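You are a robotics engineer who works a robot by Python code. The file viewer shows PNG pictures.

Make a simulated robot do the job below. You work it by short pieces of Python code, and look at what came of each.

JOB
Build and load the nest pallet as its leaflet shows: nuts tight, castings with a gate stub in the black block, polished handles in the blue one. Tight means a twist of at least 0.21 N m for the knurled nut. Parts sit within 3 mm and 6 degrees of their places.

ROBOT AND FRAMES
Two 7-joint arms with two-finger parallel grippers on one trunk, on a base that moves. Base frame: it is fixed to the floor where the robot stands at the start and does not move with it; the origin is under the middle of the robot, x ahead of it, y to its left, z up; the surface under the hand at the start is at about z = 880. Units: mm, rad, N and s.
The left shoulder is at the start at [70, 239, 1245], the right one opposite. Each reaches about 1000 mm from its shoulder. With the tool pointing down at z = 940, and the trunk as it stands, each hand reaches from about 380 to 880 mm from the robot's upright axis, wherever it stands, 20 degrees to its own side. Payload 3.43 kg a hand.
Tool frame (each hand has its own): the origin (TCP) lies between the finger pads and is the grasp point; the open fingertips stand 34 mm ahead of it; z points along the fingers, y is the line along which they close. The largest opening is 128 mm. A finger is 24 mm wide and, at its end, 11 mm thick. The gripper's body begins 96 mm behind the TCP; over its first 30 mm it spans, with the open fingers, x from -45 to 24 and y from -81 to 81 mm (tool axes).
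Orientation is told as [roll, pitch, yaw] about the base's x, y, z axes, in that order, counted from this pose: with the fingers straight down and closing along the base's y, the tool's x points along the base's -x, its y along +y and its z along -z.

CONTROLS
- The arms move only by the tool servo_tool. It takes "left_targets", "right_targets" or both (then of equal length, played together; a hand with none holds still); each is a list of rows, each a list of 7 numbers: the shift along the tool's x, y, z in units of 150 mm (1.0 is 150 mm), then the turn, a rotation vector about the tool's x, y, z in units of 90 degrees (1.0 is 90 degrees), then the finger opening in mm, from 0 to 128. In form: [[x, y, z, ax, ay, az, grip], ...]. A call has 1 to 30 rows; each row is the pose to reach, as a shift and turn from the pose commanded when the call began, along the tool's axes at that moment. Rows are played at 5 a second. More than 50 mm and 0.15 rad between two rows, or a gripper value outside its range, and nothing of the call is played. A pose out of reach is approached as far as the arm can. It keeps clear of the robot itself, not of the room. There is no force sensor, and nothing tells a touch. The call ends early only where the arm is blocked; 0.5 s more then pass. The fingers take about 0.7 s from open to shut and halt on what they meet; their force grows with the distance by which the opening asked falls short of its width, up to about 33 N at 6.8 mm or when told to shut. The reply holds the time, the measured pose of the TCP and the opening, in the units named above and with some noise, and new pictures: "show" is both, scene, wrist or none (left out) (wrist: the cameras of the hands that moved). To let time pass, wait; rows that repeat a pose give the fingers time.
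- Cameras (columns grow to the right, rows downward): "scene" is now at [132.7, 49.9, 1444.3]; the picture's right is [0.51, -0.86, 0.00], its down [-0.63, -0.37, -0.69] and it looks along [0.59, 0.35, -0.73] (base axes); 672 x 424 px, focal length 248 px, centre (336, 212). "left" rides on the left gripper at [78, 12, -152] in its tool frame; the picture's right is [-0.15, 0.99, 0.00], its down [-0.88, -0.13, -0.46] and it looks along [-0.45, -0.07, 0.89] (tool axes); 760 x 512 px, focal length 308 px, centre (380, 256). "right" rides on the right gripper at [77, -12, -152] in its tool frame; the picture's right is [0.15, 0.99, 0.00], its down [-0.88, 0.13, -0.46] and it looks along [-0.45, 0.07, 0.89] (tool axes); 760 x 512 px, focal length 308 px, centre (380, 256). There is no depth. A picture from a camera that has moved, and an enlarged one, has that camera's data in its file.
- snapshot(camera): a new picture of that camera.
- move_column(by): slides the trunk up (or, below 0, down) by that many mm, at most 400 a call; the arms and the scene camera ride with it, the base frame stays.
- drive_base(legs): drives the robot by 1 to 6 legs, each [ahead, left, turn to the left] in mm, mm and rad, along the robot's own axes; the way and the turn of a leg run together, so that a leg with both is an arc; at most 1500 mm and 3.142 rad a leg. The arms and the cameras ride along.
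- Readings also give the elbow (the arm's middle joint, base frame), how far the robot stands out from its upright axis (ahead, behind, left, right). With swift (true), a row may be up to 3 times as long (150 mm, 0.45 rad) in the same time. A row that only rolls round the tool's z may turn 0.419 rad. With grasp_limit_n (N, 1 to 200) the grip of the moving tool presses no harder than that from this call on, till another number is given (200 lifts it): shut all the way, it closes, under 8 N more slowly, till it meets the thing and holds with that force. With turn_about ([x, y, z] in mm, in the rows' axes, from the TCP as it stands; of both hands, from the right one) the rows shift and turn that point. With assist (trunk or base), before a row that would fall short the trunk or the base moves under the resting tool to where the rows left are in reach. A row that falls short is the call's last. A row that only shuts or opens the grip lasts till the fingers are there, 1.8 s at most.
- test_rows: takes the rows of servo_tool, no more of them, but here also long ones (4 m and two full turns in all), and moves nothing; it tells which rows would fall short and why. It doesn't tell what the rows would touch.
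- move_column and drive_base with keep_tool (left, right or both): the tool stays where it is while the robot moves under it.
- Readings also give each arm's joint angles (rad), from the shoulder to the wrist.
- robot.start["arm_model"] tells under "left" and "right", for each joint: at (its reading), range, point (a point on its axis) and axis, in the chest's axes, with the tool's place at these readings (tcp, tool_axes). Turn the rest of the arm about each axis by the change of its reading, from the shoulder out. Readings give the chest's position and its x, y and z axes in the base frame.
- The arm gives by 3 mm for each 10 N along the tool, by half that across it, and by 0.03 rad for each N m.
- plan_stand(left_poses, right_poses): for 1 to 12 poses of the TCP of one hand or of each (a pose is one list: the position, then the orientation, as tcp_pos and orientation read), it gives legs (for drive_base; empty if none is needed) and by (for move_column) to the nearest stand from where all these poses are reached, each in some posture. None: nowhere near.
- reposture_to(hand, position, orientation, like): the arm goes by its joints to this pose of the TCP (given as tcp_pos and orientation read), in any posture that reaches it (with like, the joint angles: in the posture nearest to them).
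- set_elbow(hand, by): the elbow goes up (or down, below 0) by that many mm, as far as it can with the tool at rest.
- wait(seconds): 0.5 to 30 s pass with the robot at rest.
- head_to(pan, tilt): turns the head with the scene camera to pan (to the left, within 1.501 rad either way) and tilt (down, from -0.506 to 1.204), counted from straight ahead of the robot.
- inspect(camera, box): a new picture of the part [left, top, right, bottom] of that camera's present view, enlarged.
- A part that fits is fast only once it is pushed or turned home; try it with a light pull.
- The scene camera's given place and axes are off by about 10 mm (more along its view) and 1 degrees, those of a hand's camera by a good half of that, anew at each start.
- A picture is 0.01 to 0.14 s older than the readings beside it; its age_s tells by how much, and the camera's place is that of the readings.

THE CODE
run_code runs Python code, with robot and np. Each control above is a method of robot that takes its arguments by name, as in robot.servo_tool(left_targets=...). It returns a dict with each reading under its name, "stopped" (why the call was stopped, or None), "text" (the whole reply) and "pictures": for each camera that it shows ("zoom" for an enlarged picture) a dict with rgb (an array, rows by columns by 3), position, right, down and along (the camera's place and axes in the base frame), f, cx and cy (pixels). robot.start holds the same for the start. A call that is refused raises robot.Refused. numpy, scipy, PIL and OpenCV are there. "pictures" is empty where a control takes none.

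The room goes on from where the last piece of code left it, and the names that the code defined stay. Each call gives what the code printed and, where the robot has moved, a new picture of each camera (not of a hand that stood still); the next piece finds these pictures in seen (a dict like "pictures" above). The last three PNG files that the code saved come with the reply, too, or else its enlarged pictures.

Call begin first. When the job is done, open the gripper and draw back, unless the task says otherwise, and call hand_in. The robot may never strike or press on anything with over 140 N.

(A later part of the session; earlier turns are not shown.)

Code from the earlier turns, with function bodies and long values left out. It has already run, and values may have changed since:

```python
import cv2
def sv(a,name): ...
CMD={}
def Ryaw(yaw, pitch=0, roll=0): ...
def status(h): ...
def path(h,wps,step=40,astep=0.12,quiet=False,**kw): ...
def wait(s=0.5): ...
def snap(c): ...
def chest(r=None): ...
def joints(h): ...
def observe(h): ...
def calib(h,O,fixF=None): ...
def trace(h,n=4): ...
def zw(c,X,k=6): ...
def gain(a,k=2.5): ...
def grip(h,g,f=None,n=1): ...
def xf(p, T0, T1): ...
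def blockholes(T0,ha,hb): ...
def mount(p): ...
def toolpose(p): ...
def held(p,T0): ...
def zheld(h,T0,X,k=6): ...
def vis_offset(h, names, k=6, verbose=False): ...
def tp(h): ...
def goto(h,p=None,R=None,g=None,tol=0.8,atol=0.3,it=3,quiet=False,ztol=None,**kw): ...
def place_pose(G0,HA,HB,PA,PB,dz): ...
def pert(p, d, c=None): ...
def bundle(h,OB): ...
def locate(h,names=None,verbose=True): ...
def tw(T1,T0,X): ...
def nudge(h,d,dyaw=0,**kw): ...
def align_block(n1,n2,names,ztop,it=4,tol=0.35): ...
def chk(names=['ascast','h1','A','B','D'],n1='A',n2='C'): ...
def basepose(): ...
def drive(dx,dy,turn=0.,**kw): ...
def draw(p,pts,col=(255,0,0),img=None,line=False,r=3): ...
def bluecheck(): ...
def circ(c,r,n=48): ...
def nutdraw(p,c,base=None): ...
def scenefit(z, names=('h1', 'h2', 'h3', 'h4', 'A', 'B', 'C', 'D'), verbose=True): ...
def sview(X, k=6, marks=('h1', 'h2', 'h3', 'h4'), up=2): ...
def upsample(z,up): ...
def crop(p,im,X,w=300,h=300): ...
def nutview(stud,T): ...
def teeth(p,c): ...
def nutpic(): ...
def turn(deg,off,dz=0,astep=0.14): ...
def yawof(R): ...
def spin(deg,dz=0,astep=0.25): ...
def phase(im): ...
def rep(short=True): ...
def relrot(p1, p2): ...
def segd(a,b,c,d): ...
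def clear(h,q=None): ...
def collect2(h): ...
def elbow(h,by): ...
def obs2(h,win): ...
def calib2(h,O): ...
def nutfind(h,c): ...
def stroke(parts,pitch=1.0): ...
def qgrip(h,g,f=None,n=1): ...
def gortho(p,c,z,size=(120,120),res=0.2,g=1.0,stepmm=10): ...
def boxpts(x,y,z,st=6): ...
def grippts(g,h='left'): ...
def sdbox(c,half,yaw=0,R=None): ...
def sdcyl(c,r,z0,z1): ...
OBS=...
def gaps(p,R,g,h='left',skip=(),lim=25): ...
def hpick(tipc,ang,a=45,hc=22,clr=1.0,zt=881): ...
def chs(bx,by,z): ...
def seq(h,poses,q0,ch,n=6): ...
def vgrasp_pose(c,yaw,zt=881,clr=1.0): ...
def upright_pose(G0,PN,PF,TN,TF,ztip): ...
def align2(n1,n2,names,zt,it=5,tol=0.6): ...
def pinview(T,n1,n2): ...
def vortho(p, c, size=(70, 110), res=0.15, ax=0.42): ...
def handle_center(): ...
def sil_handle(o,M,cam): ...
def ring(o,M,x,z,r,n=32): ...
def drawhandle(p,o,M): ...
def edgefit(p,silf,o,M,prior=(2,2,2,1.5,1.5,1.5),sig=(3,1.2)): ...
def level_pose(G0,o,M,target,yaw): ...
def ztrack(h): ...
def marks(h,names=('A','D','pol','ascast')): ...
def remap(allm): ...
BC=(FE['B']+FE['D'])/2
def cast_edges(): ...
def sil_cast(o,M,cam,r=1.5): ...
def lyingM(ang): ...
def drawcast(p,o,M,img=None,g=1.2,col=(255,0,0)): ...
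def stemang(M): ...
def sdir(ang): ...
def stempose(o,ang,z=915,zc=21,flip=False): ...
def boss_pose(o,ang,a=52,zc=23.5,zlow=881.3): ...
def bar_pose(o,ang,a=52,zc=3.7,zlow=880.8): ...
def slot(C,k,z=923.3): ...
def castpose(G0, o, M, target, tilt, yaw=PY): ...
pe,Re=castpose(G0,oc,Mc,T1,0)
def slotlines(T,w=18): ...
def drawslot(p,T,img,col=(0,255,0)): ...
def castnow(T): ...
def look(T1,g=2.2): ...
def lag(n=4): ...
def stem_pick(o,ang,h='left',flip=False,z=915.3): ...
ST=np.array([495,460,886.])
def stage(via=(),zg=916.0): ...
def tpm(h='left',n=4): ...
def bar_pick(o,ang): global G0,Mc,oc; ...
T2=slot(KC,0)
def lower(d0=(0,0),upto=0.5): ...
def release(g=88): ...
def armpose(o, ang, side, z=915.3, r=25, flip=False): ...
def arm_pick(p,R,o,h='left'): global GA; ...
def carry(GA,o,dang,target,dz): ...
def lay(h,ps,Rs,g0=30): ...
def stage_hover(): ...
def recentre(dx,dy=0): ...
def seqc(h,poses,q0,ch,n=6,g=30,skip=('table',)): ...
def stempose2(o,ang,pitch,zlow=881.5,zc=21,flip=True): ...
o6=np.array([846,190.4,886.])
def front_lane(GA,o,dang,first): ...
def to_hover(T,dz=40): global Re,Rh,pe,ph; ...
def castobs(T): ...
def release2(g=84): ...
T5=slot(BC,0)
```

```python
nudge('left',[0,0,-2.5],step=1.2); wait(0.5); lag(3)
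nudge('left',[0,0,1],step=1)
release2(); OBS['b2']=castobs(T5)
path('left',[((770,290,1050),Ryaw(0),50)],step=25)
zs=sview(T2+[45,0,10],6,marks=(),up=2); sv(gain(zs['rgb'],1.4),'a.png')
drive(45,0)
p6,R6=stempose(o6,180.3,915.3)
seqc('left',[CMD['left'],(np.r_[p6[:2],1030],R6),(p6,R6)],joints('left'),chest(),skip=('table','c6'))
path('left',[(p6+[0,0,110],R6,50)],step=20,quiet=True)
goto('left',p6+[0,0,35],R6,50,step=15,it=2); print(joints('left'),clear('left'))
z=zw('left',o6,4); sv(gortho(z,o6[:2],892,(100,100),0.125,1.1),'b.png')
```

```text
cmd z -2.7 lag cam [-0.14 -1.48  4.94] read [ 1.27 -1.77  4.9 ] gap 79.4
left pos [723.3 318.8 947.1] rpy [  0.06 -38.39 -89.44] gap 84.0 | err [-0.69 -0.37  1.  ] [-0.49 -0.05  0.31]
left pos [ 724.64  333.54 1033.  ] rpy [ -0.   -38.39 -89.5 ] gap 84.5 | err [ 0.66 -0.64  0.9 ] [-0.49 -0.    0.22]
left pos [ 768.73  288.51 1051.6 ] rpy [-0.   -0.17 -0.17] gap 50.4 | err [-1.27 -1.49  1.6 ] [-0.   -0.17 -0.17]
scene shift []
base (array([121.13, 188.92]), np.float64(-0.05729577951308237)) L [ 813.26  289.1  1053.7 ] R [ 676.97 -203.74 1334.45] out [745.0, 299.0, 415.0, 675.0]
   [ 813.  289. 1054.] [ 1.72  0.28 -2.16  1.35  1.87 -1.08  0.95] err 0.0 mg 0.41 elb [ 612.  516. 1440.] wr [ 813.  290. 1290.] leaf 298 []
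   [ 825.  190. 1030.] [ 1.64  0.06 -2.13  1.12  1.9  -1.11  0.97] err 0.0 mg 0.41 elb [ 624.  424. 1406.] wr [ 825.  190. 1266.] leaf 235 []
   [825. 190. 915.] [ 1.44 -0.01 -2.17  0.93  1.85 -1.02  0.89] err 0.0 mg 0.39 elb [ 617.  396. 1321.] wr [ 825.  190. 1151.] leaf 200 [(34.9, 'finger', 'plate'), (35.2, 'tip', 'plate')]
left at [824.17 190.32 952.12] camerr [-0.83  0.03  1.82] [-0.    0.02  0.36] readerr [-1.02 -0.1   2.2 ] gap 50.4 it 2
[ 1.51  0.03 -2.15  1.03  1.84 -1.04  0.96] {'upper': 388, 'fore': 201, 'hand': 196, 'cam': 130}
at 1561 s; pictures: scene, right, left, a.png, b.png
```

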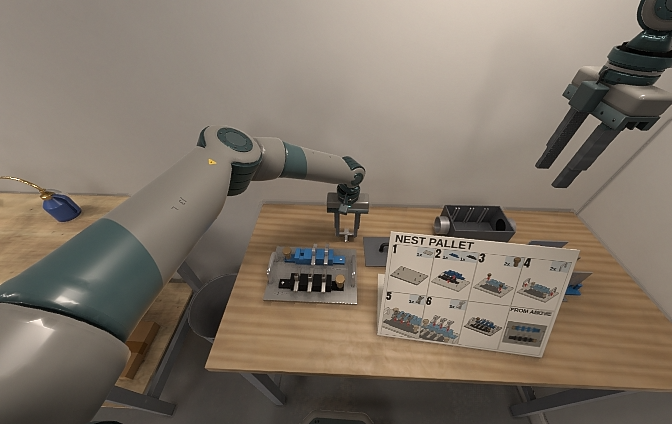

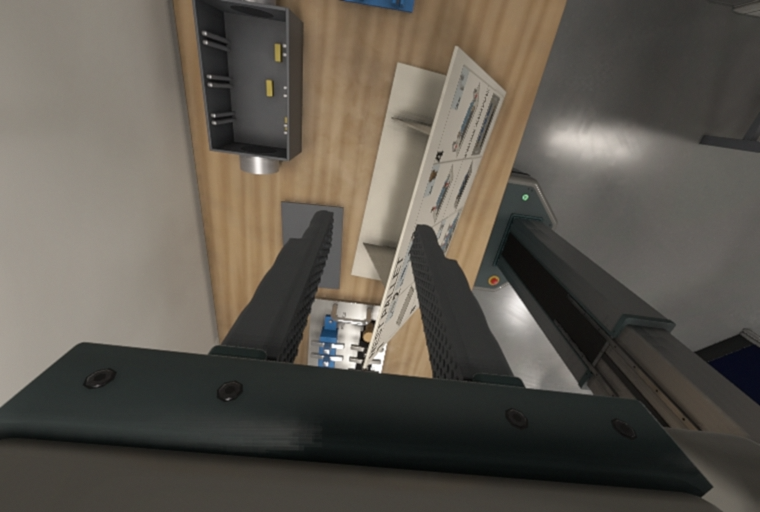

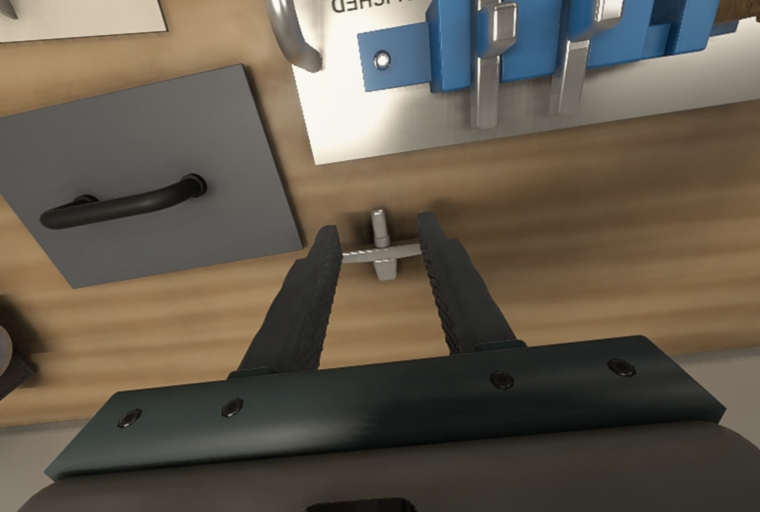

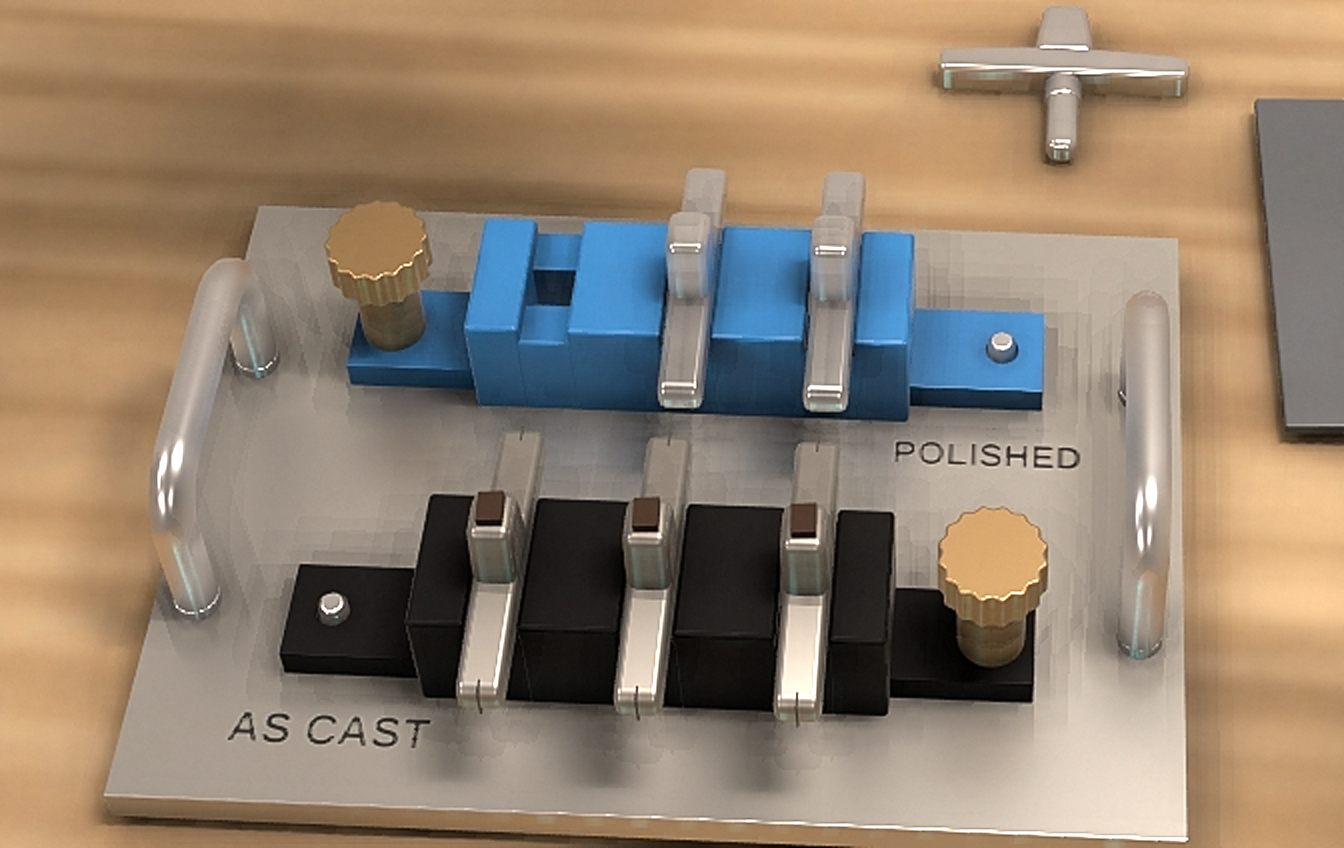

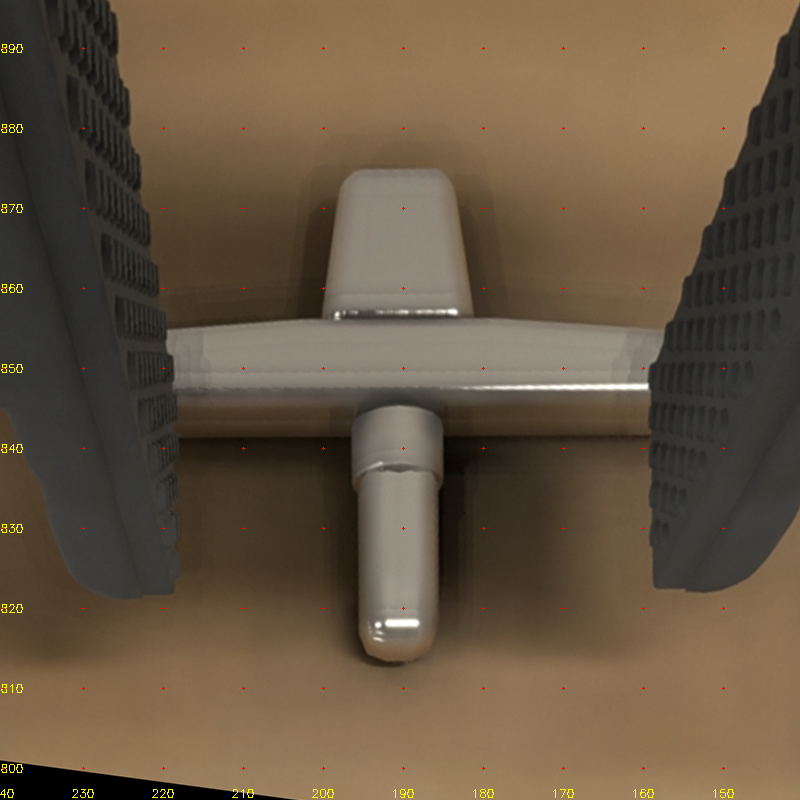

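```python
def front_lane(GA,o,dang,first):
    W=first+[carry(GA,o,dang,(800,488),20),carry(GA,o,dang,(760,488),20)]
    for p,R in W: print(p,gaps(p,R,10,skip=('table',)))
    path('left',[(p,R,None) for p,R in W],step=12,astep=0.1); print(joints('left'))
    if basepose()[0][0]>100: drive(80-basepose()[0][0],0)
    pa_,Ra_=carry(GA,o,dang,(530,485),20); ps,Rs=carry(GA,o,dang,ST,0)
    path('left',[(pa_,Ra_,None),(ps+[0,0,15],Rs,None)],step=14); print(joints('left'))
    lay('left',ps,Rs)
    return stage_hover()
o6=np.array([846,190.5,886.]); p6,R6=stempose(o6,180.2,915.3); OBS.pop('c6',None)
zg=arm_pick(p6,R6,o6)
z=front_lane(GA,o6,-90.2,[carry(GA,o6,0,(858,300),20),carry(GA,o6,-45,(858,390),20),carry(GA,o6,-90.2,(850,460),20),carry(GA,o6,-90.2,(830,488),20)])
```

```text
left at [823.89 189.23 917.05] camerr [-1.11 -1.2   1.75] [ 0.15 -0.24 -0.15] readerr [-1.27 -1.31  0.6 ] gap 26.4 it 2
left pos [823.73 188.8  915.4 ] rpy [ 0.   -0.11  0.46] gap 9.9 | err [-1.27 -1.62  0.1 ] [ 0.   -0.11  0.26]
left pos [824.87 190.   916.4 ] rpy [0.17 0.11 0.46] gap 9.5 | err [-0.13 -0.42  1.1 ] [0.17 0.12 0.26]
left pos [823.41 190.38 937.7 ] rpy [0.17 0.11 0.46] gap 9.5 | err [-1.59 -0.04  2.4 ] [0.17 0.12 0.26]
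[837.13 300.37 936.35] []
[843.5  405.02 936.35] []
[850.44 480.87 936.35] []
[830.44 508.87 936.35] []
[800.44 508.87 936.35] []
[760.44 508.87 936.35] []
left pos [759.74 511.18 937.6 ] rpy [  0.23  -0.29 -89.78] gap 9.5 | err [-0.7   2.31  1.25] [-0.34 -0.08 -0.08]
[ 1.55  0.7  -2.16  1.5   1.59 -0.96 -0.77]
base (array([ 82.2 , 190.14]), np.float64(0.0)) L [718.61 511.44 936.09] R [ 635.96 -203.09 1334.68] out [704.0, 299.0, 582.0, 673.0]
left pos [497.33 479.22 929.6 ] rpy [  0.11   0.06 -89.78] gap 9.5 | err [ 1.89 -1.65 -1.75] [ 0.    0.03 -0.08]
[ 1.41  0.95 -2.12  2.2   1.04 -1.1  -0.16]
left at [495.23 481.82 920.24] camerr [-0.21  0.95 -0.11] [-0.13  0.06 -0.  ] readerr [-0.77  0.19  0.45] gap 9.5 it 1
elbow [ 458.99  725.42 1433.4 ] [ 1.8   0.8  -2.54  2.28  1.1  -0.87  0.  ] {'upper': 648, 'fore': 428, 'hand': 423, 'cam': 512}
left pos [495.66 432.01 957.4 ] rpy [ -0.06  52.43 -90.13] gap 95.4 | err [0.66 0.12 1.21] [ 0.43  0.03 -0.08]
[ 1.44  0.22 -2.32  1.98  1.39 -1.8   0.34] {'upper': 454, 'fore': 232, 'hand': 232, 'cam': 328}
left at [495.64 436.83 927.44] camerr [ 0.64 -0.07  0.25] [-0.04  0.04  0.  ] readerr [1.68 0.36 1.01] gap 95.4 it 2
at 1602 s; pictures: scene, right, left, a.png, b.png
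```

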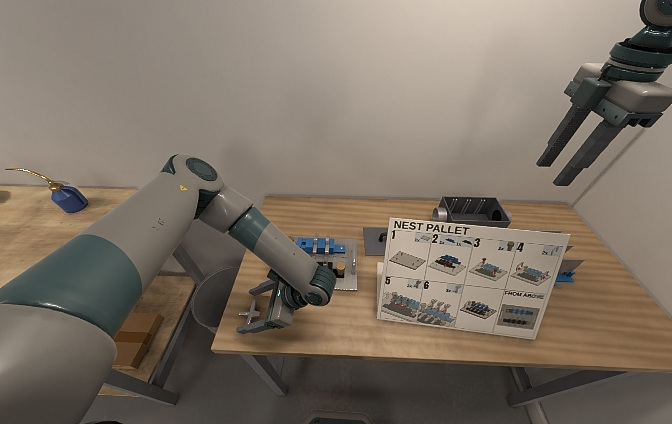

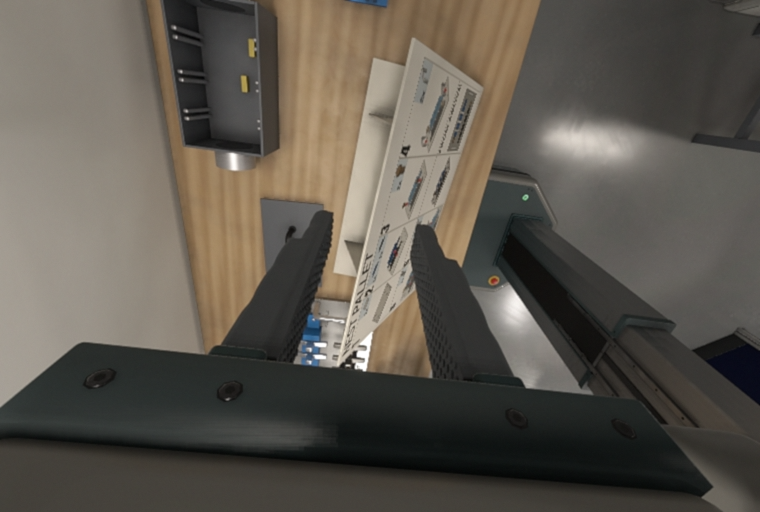

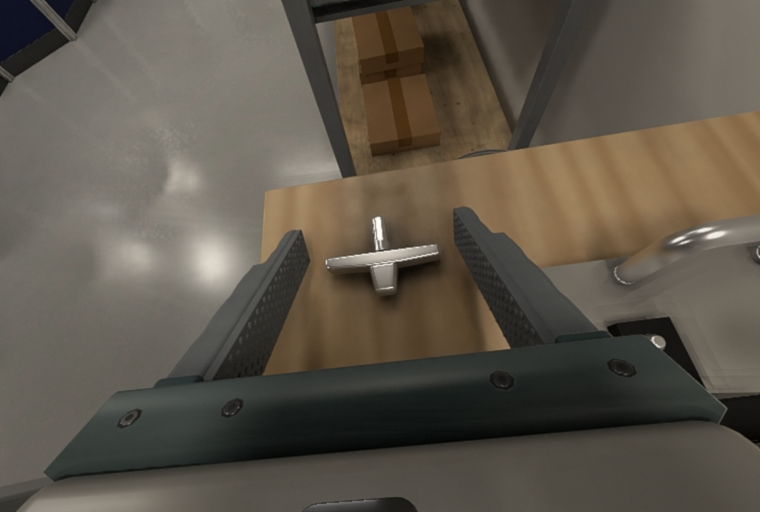

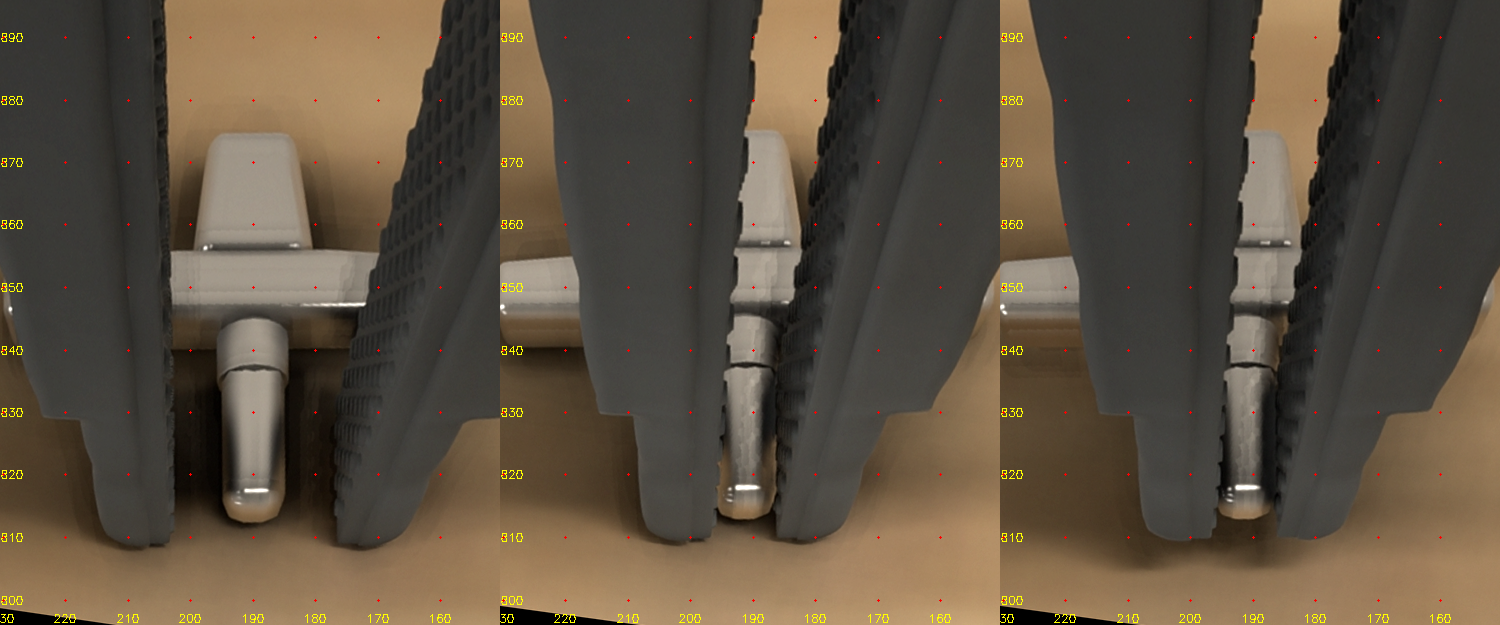

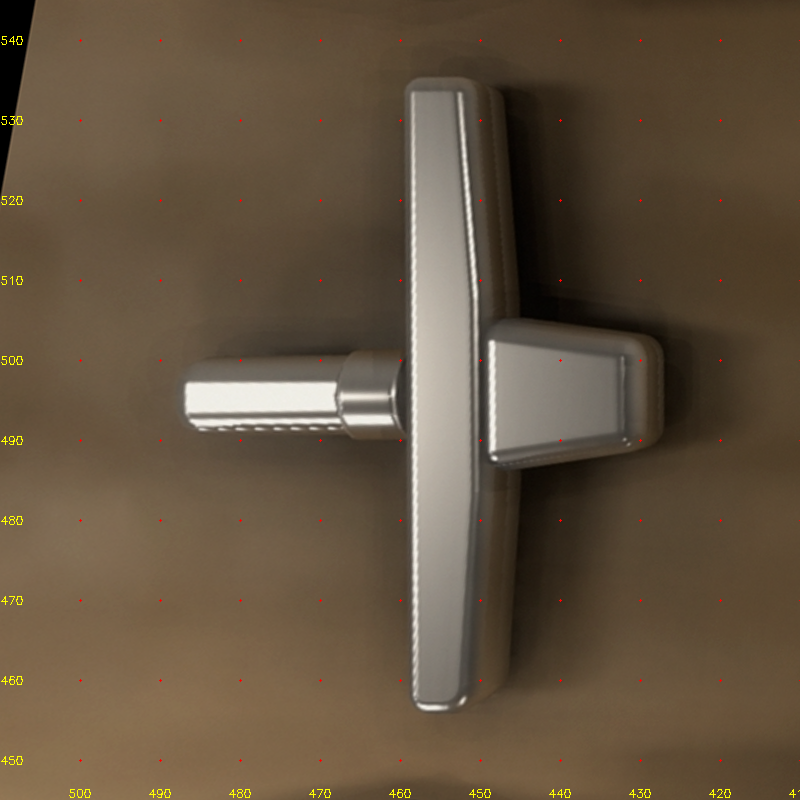

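```python
bar_pick(np.array([495.6,459.5,886]),90.3)
T6=slot(BC,1); to_hover(T6); print(gaps(pe,Re,84,lim=30)); z,zs=look(T6,1.2)
```

```text
left at [495.14 436.58 911.03] camerr [-0.58  0.19 -0.16] [0.04 0.   0.08] readerr [-0.22 -1.38  0.61] gap 89.5 it 2
left pos [495.12 435.46 912.  ] rpy [  0.29  51.68 -89.73] gap 79.5 | err [-0.6  -0.94  0.81] [-0.32 -0.18 -0.25]
left pos [494.11 436.54 911.8 ] rpy [  0.11  51.74 -89.67] gap 79.7 | err [-1.61  0.14  0.61] [-0.26 -0.07 -0.06]
in tool [-6.11  0.26 32.52] oc [494.93 459.5  886.  ] 90.22200594648577
left pos [494.49 436.41 925.1 ] rpy [  0.11  51.51 -89.73] gap 79.7 | err [-1.23  0.01 -1.09] [-0.49 -0.07 -0.12]
[(1.2, 'tip', 'k3'), (5.7, 'finger', 'k3')]
left at [726.26 358.21 984.71] camerr [ 0.27 -0.63 -0.31] [-0.02 -0.04  0.32] readerr [ 0.17 -1.56  0.88] gap 79.7 it 2
[ 1.34  0.75 -1.79  1.49  2.08 -0.78 -1.16]
[(1.2, 'tip', 'k3'), (5.7, 'finger', 'k3'), (11.7, 'finger', 'black'), (16.4, 'tip', 'plate'), (20.7, 'tip', 'black'), (21.2, 'finger', 'blue'), (21.2, 'tip', 'blue'), (24.8, 'finger', 'earsK'), (26.8, 'tip', 'earsK'), (27.2, 'finger', 'nutB'), (27.3, 'tip', 'earsB'), (28.5, 'tip', 'k2'), (28.6, 'tip', 'b2'), (29.0, 'finger', 'hL')]
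cast at [ 0.43 -0.64 39.7 ] tip [ 0.45 -0.65 10.2 ] rot [-0.02 -0.04  0.95]
scene shift []
at 1625 s; pictures: scene, left, c.png, a.png, b.png
```

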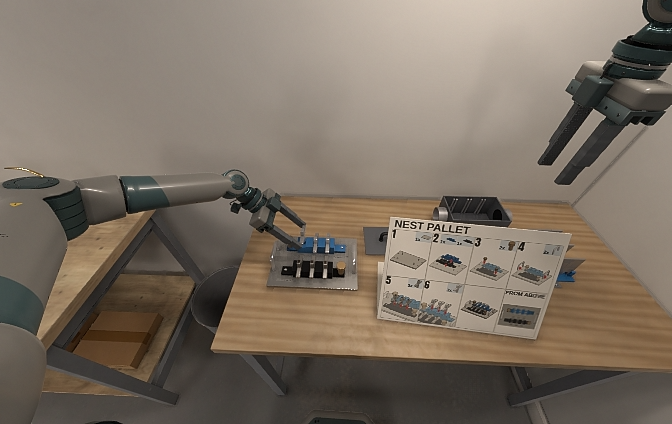

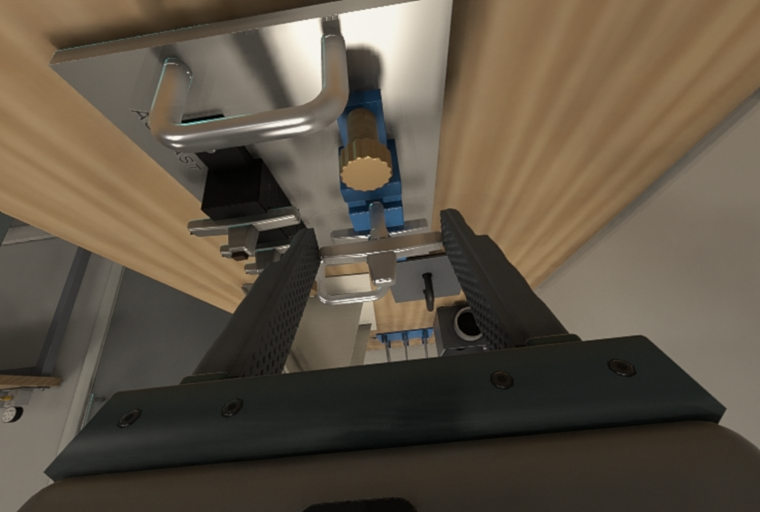

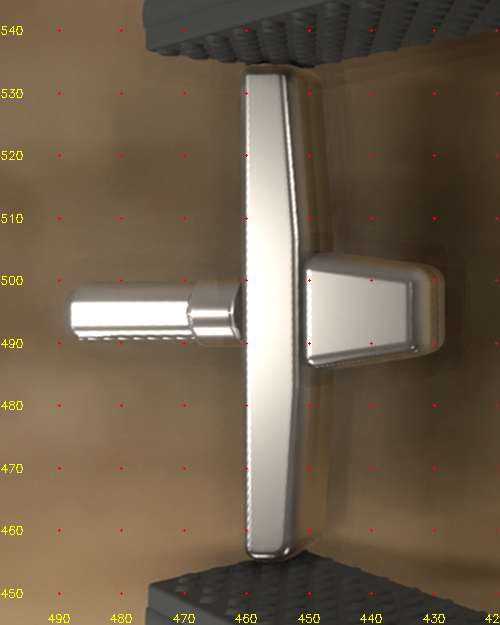

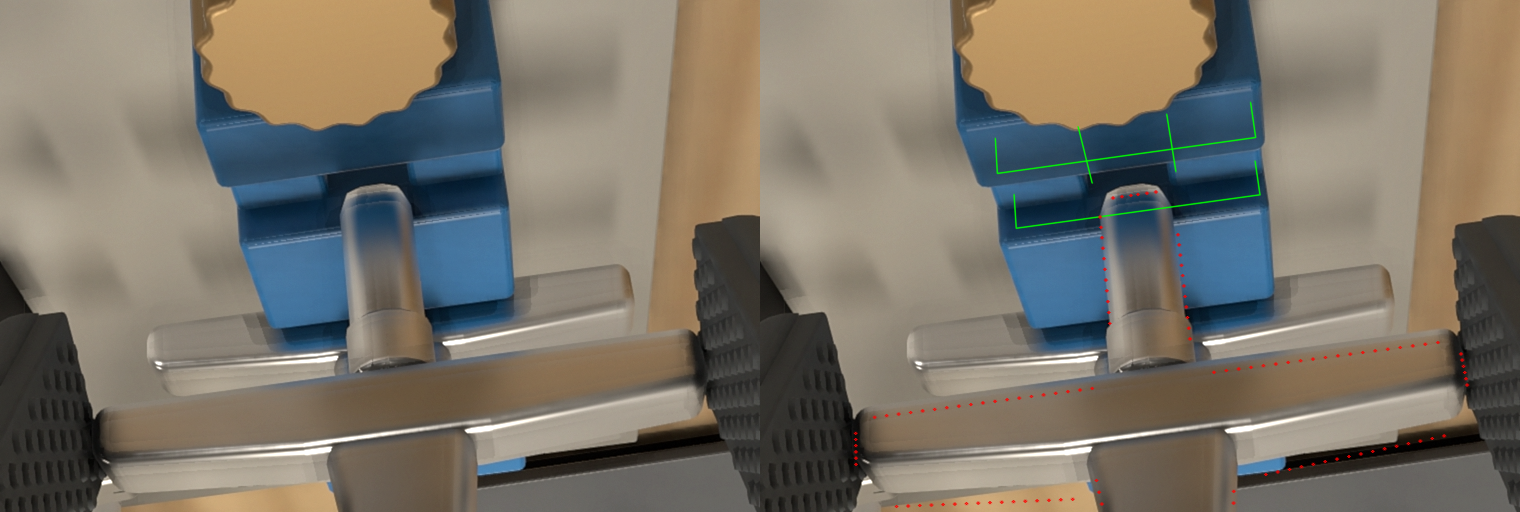

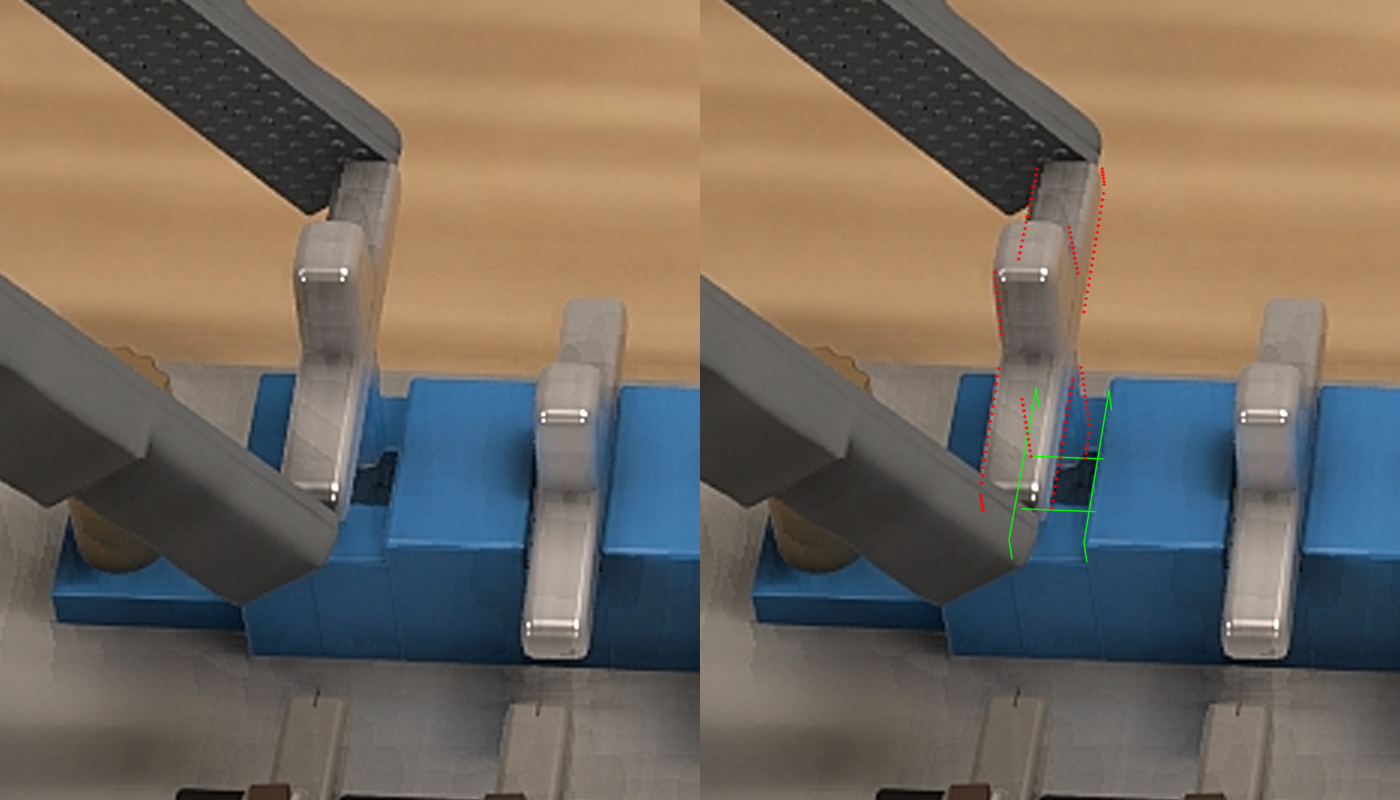

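```python
lower((-0.7,-0.2)); z,zs=look(T6,1.2)
```

```text
cmd z 32.0 lag cam [ 0.96 -0.83  0.79] read [ 0.11 -2.06  1.38] gap 79.7
cmd z 24.0 lag cam [ 0.71 -0.12  0.94] read [-0.17 -0.06  2.28] gap 79.7
cmd z 12.0 lag cam [-1.12  0.09  0.45] read [-0.11 -1.14  0.28] gap 79.7
cmd z 9.0 lag cam [ 0.98 -1.23  0.79] read [ 0.37 -1.3   0.48] gap 79.7
cmd z 6.0 lag cam [-0.98 -1.22  0.33] read [-1.05 -1.45 -0.32] gap 79.7
cmd z 3.0 lag cam [-0.13 -1.06  0.95] read [-0.3  -1.39  1.08] gap 79.7
cmd z 0.0 lag cam [ 1.17 -0.12  4.94] read [ 0.24 -1.36  3.98] gap 79.7
cast at [ 0.58 -0.46  5.11] tip [  0.67  -0.65 -24.39] rot [-0.38 -0.18  0.71]
scene shift []
at 1635 s; pictures: scene, left, a.png, b.png
```

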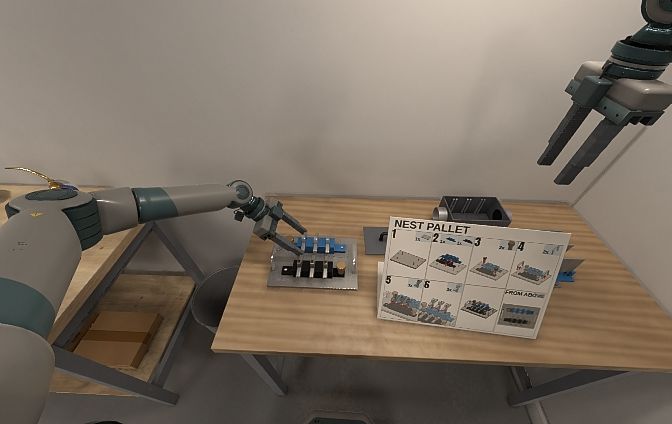

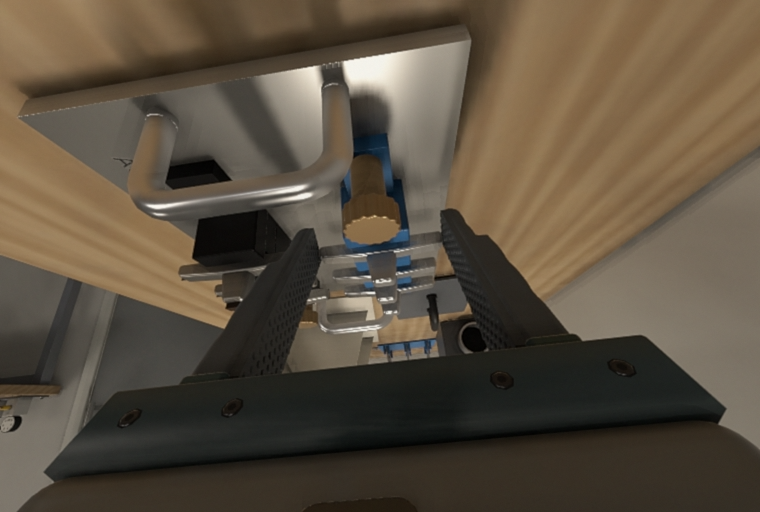

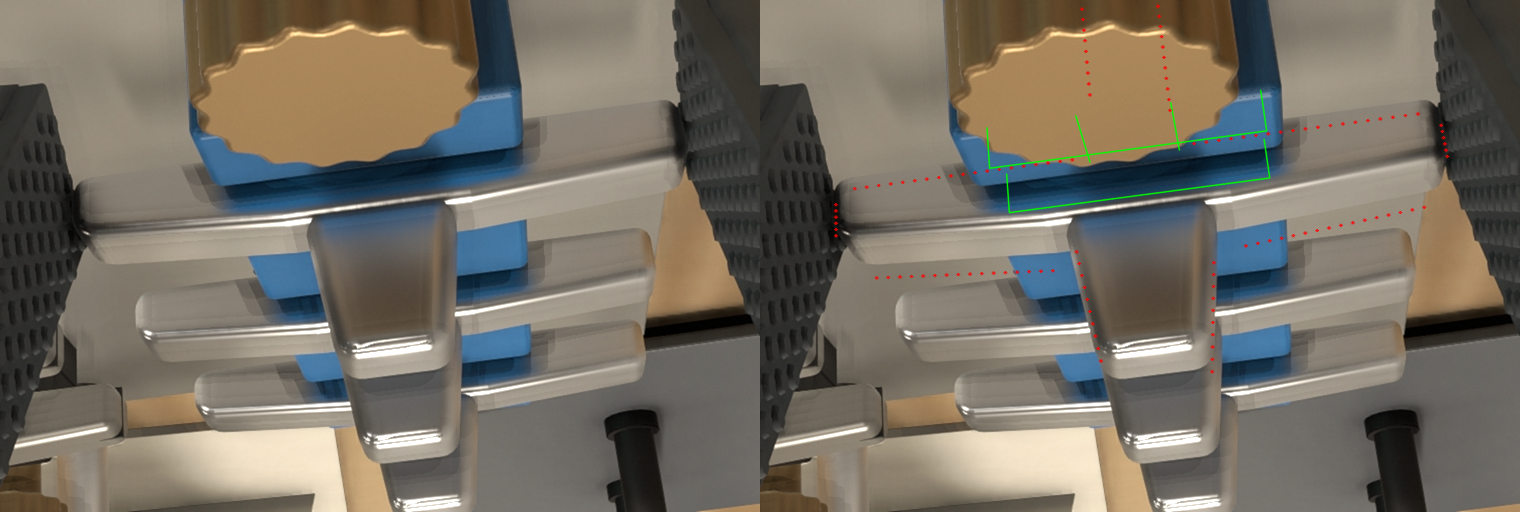

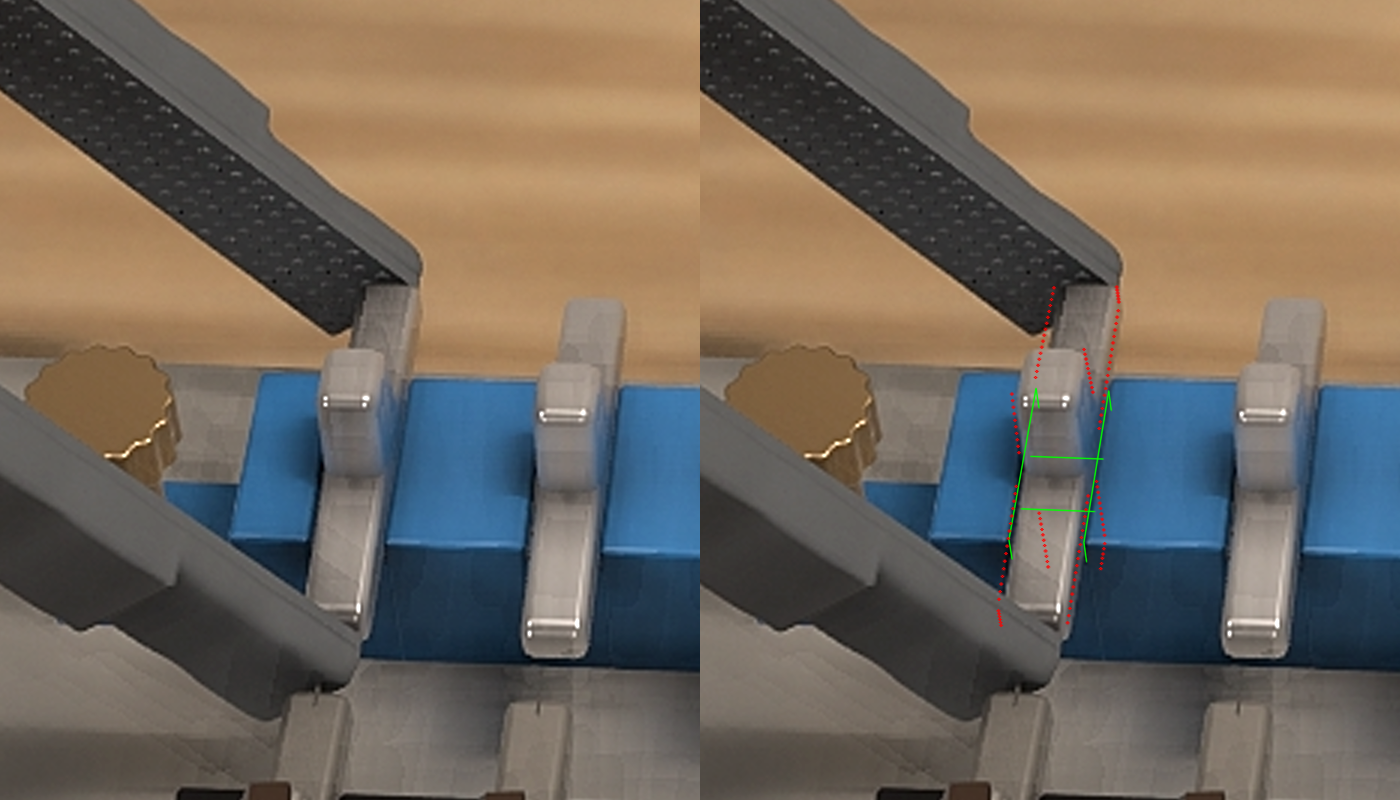

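```python
recentre(-1.3)
z=zw('left',T6+[0,0,15],5); sv(gain(z['rgb'],1.2),'c.png')
nudge('left',[0,0,1.5],step=1.5)
release2(); OBS['b3']=castobs(T6)
# camera straight above the pallet centre
Rv=Ryaw(-90,27); camp=np.array([680,293,1230.]); pv=camp-Rv@np.array([78,12,-152.]); print(pv,gaps(pv,Rv,110,lim=60))
seqc('left',[CMD['left'],(pv,Rv)],joints('left'),chest(),g=110)
```

```text
cmd z -0.5 lag cam [-0.48 -0.69  4.58] read [ 0.09 -0.35  5.78] gap 79.7
left pos [724.67 356.94 948.2 ] rpy [ -0.   -38.39 -89.04] gap 83.5 | err [ 0.69 -1.71 -0.32] [-0.06 -0.    0.29]
left pos [ 723.3  373.  1034.4] rpy [ -0.   -38.39 -89.04] gap 83.5 | err [-0.68 -0.64 -0.12] [-0.06 -0.    0.29]
[ 668.    292.51 1059.16] []
   [ 724.  374. 1035.] [ 1.4   0.8  -1.76  1.52  2.1  -0.86 -1.14] err 0.0 mg 0.76 elb [ 467.  712. 1330.] wr [ 722.  520. 1220.] leaf 448 []
   [ 668.  293. 1059.] [ 1.76  0.13 -2.19  1.61  1.67 -1.44 -0.18] err 0.0 mg 0.38 elb [ 577.  456. 1451.] wr [ 668.  185. 1269.] leaf 163 []
at 1645 s; pictures: scene, left, c.png
```

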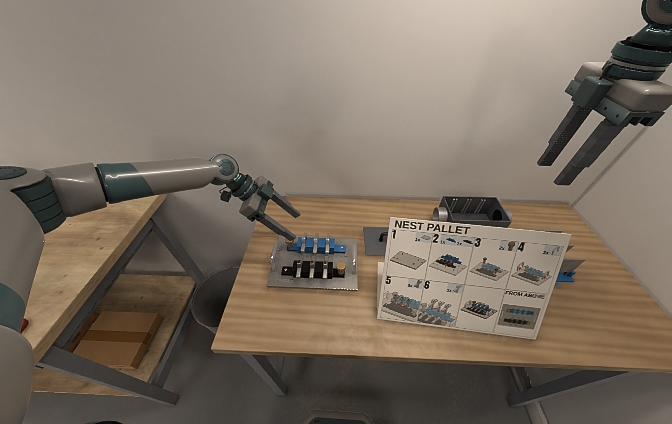

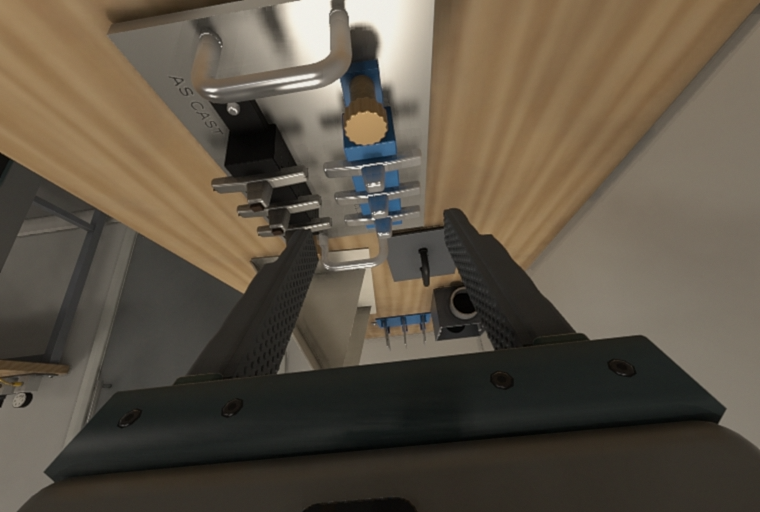

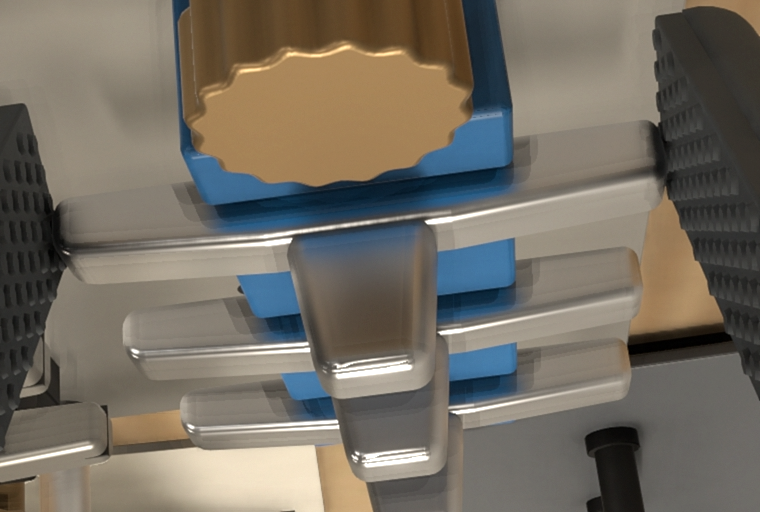

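```python
path('left',[(pv+[0,0,10],Rv,120)],step=25); wait(0.5); print(clear('left'))
z=zw('left',(680,293,930),2.4)
o=gortho(z,(680,293),931,(200,320),0.25,1.15,20); sv(o,'a.png')
z=zw('left',(680,293,930),4)
o=gortho(z,(680,293),931,(190,130),0.18,1.25,10); sv(o,'b.png')
path('left',[((600,480,1130),Ryaw(-60),120)],step=30)
zs=sview(T2+[45,0,10],6,marks=(),up=2); sv(gain(zs['rgb'],1.4),'c.png')
```

```text
left pos [ 667.38  290.38 1070.5 ] rpy [ -0.23  27.1  -89.95] gap 120.3 | err [-0.62 -2.13  1.34] [0.1  0.2  0.15]
{'upper': 493, 'fore': 169, 'hand': 148, 'cam': 243}
left pos [ 597.42  479.89 1131.  ] rpy [ -0.11   0.06 -59.87] gap 120.3 | err [-2.58 -0.11  1.  ] [-0.01  0.13  0.13]
scene shift []
at 1650 s; pictures: scene, left, a.png, b.png, c.png
```

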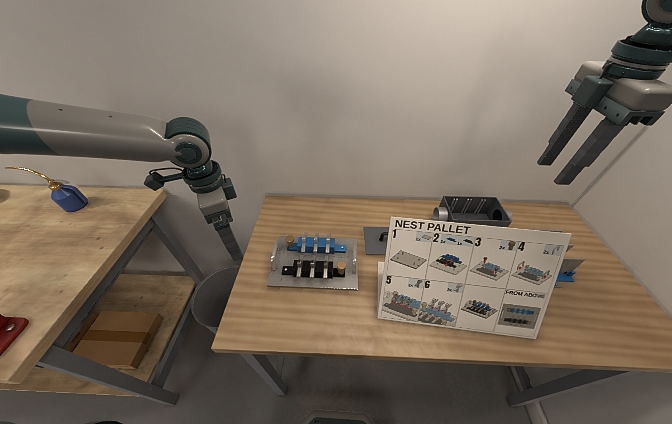

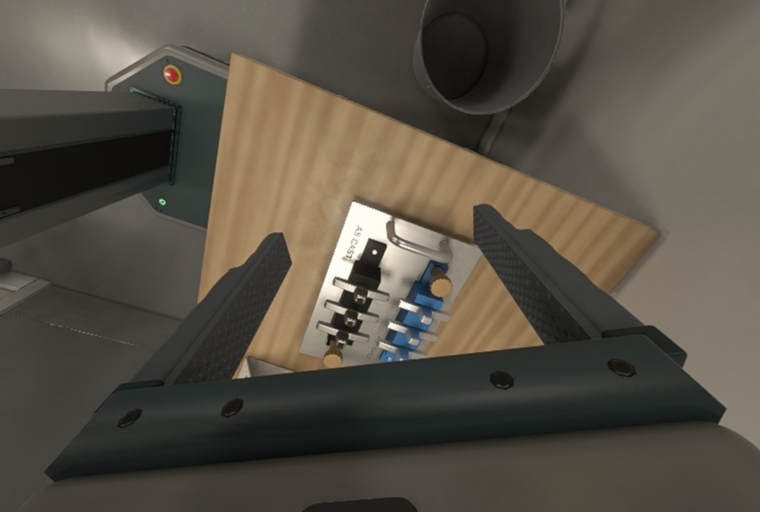

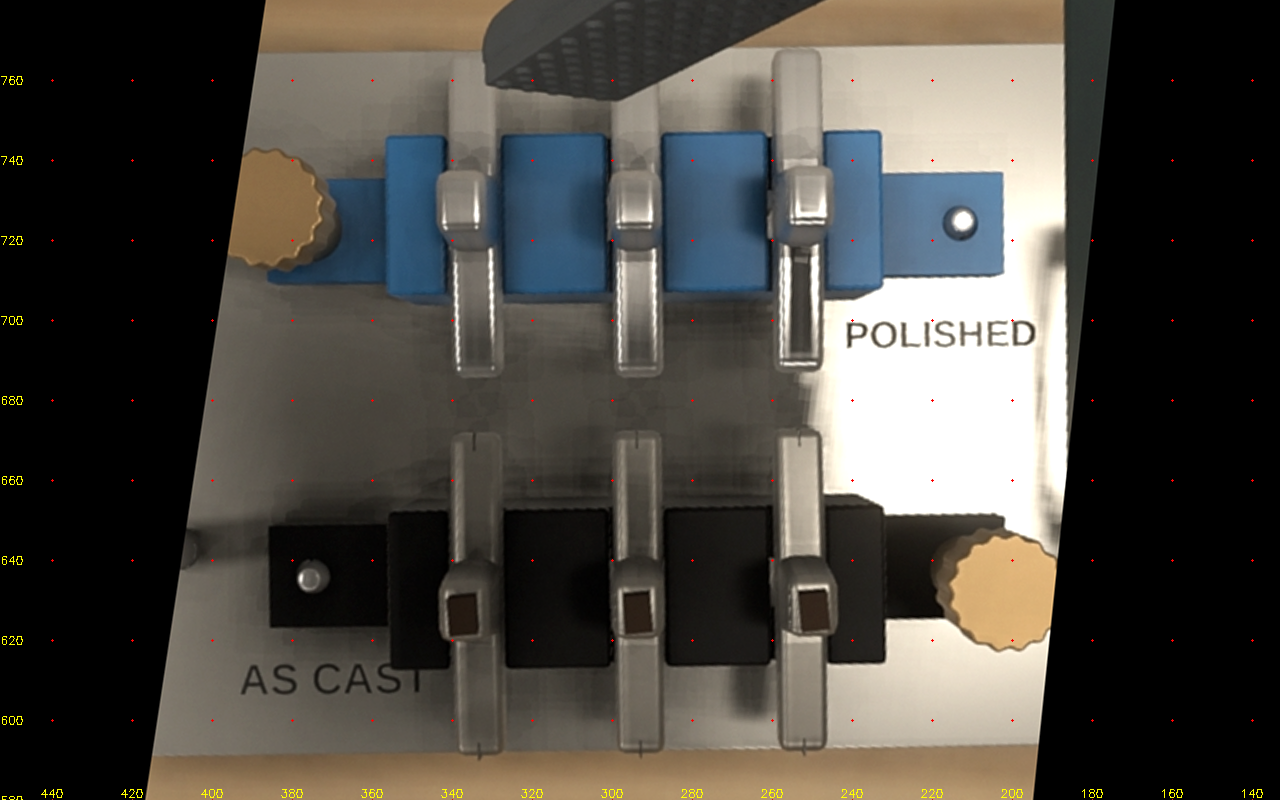

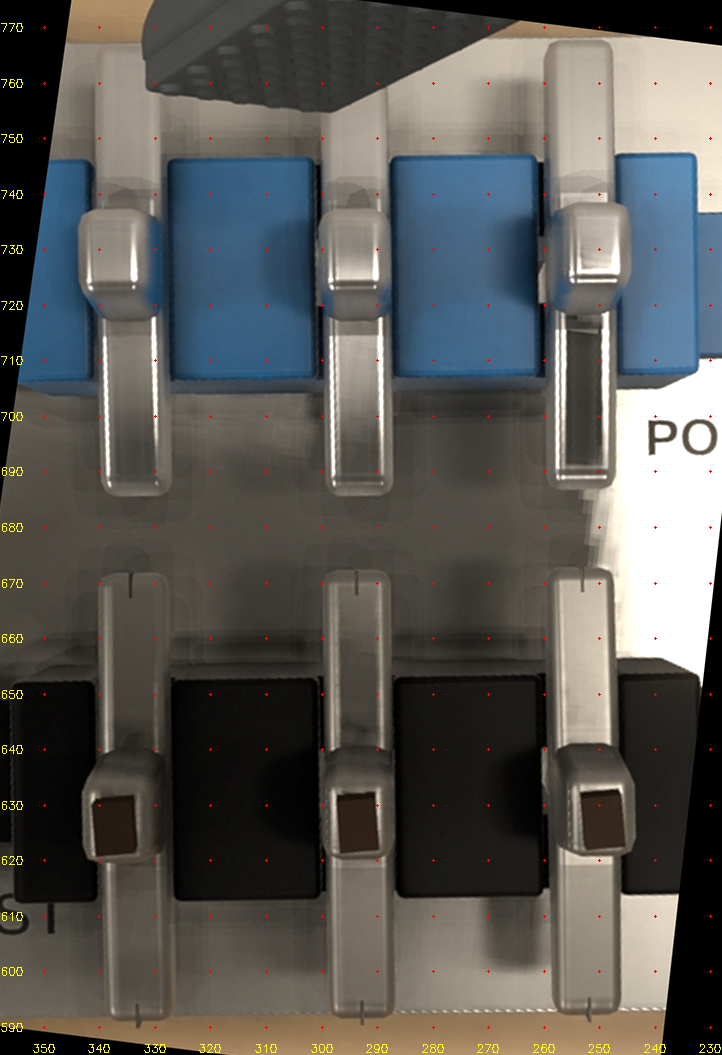

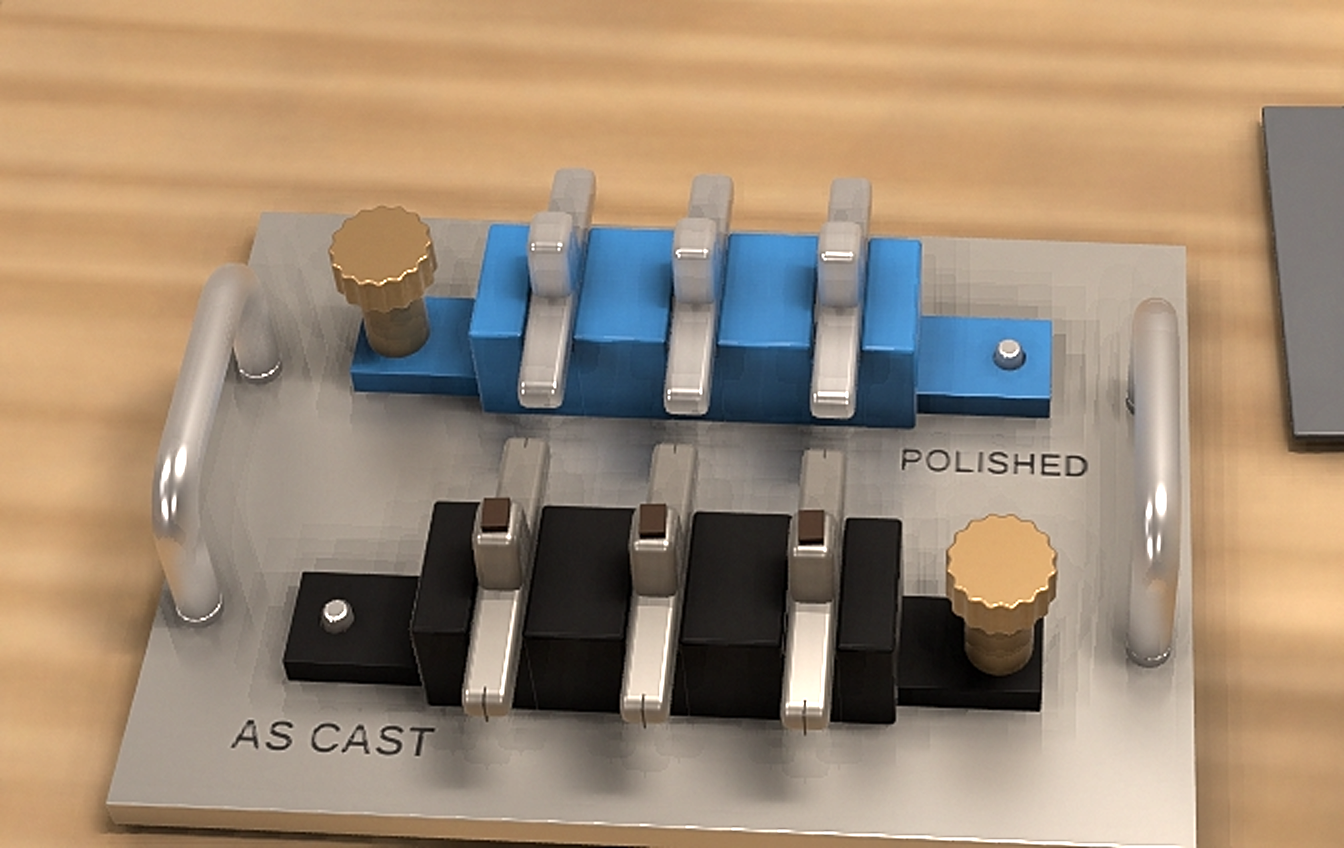

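```python
qgrip('right',110,f=200); qgrip('left',120,f=200); wait(3)
status('left'); status('right')
zs=sview(T2+[45,0,10],4,marks=(),up=2); sv(gain(zs['rgb'],1.4),'a.png')
s=snap('scene'); sv(cv2.resize(s['rgb'],None,fx=2,fy=2,interpolation=cv2.INTER_CUBIC),'b.png')
```

```text
left pos [ 598.62  478.75 1131.9 ] rpy [ -0.11   0.17 -59.82] gap 120.3 | err [-1.38 -1.25  1.9 ] [0.09 0.19 0.18]
right pos [ 635.68 -202.23 1337.  ] rpy [-0.   -0.06 90.13] gap 109.7 | err [-0.28  0.85  2.32] [-0.03  0.06 -0.03]
scene shift []
at 1654 s; pictures: scene, right, a.png, b.png
```

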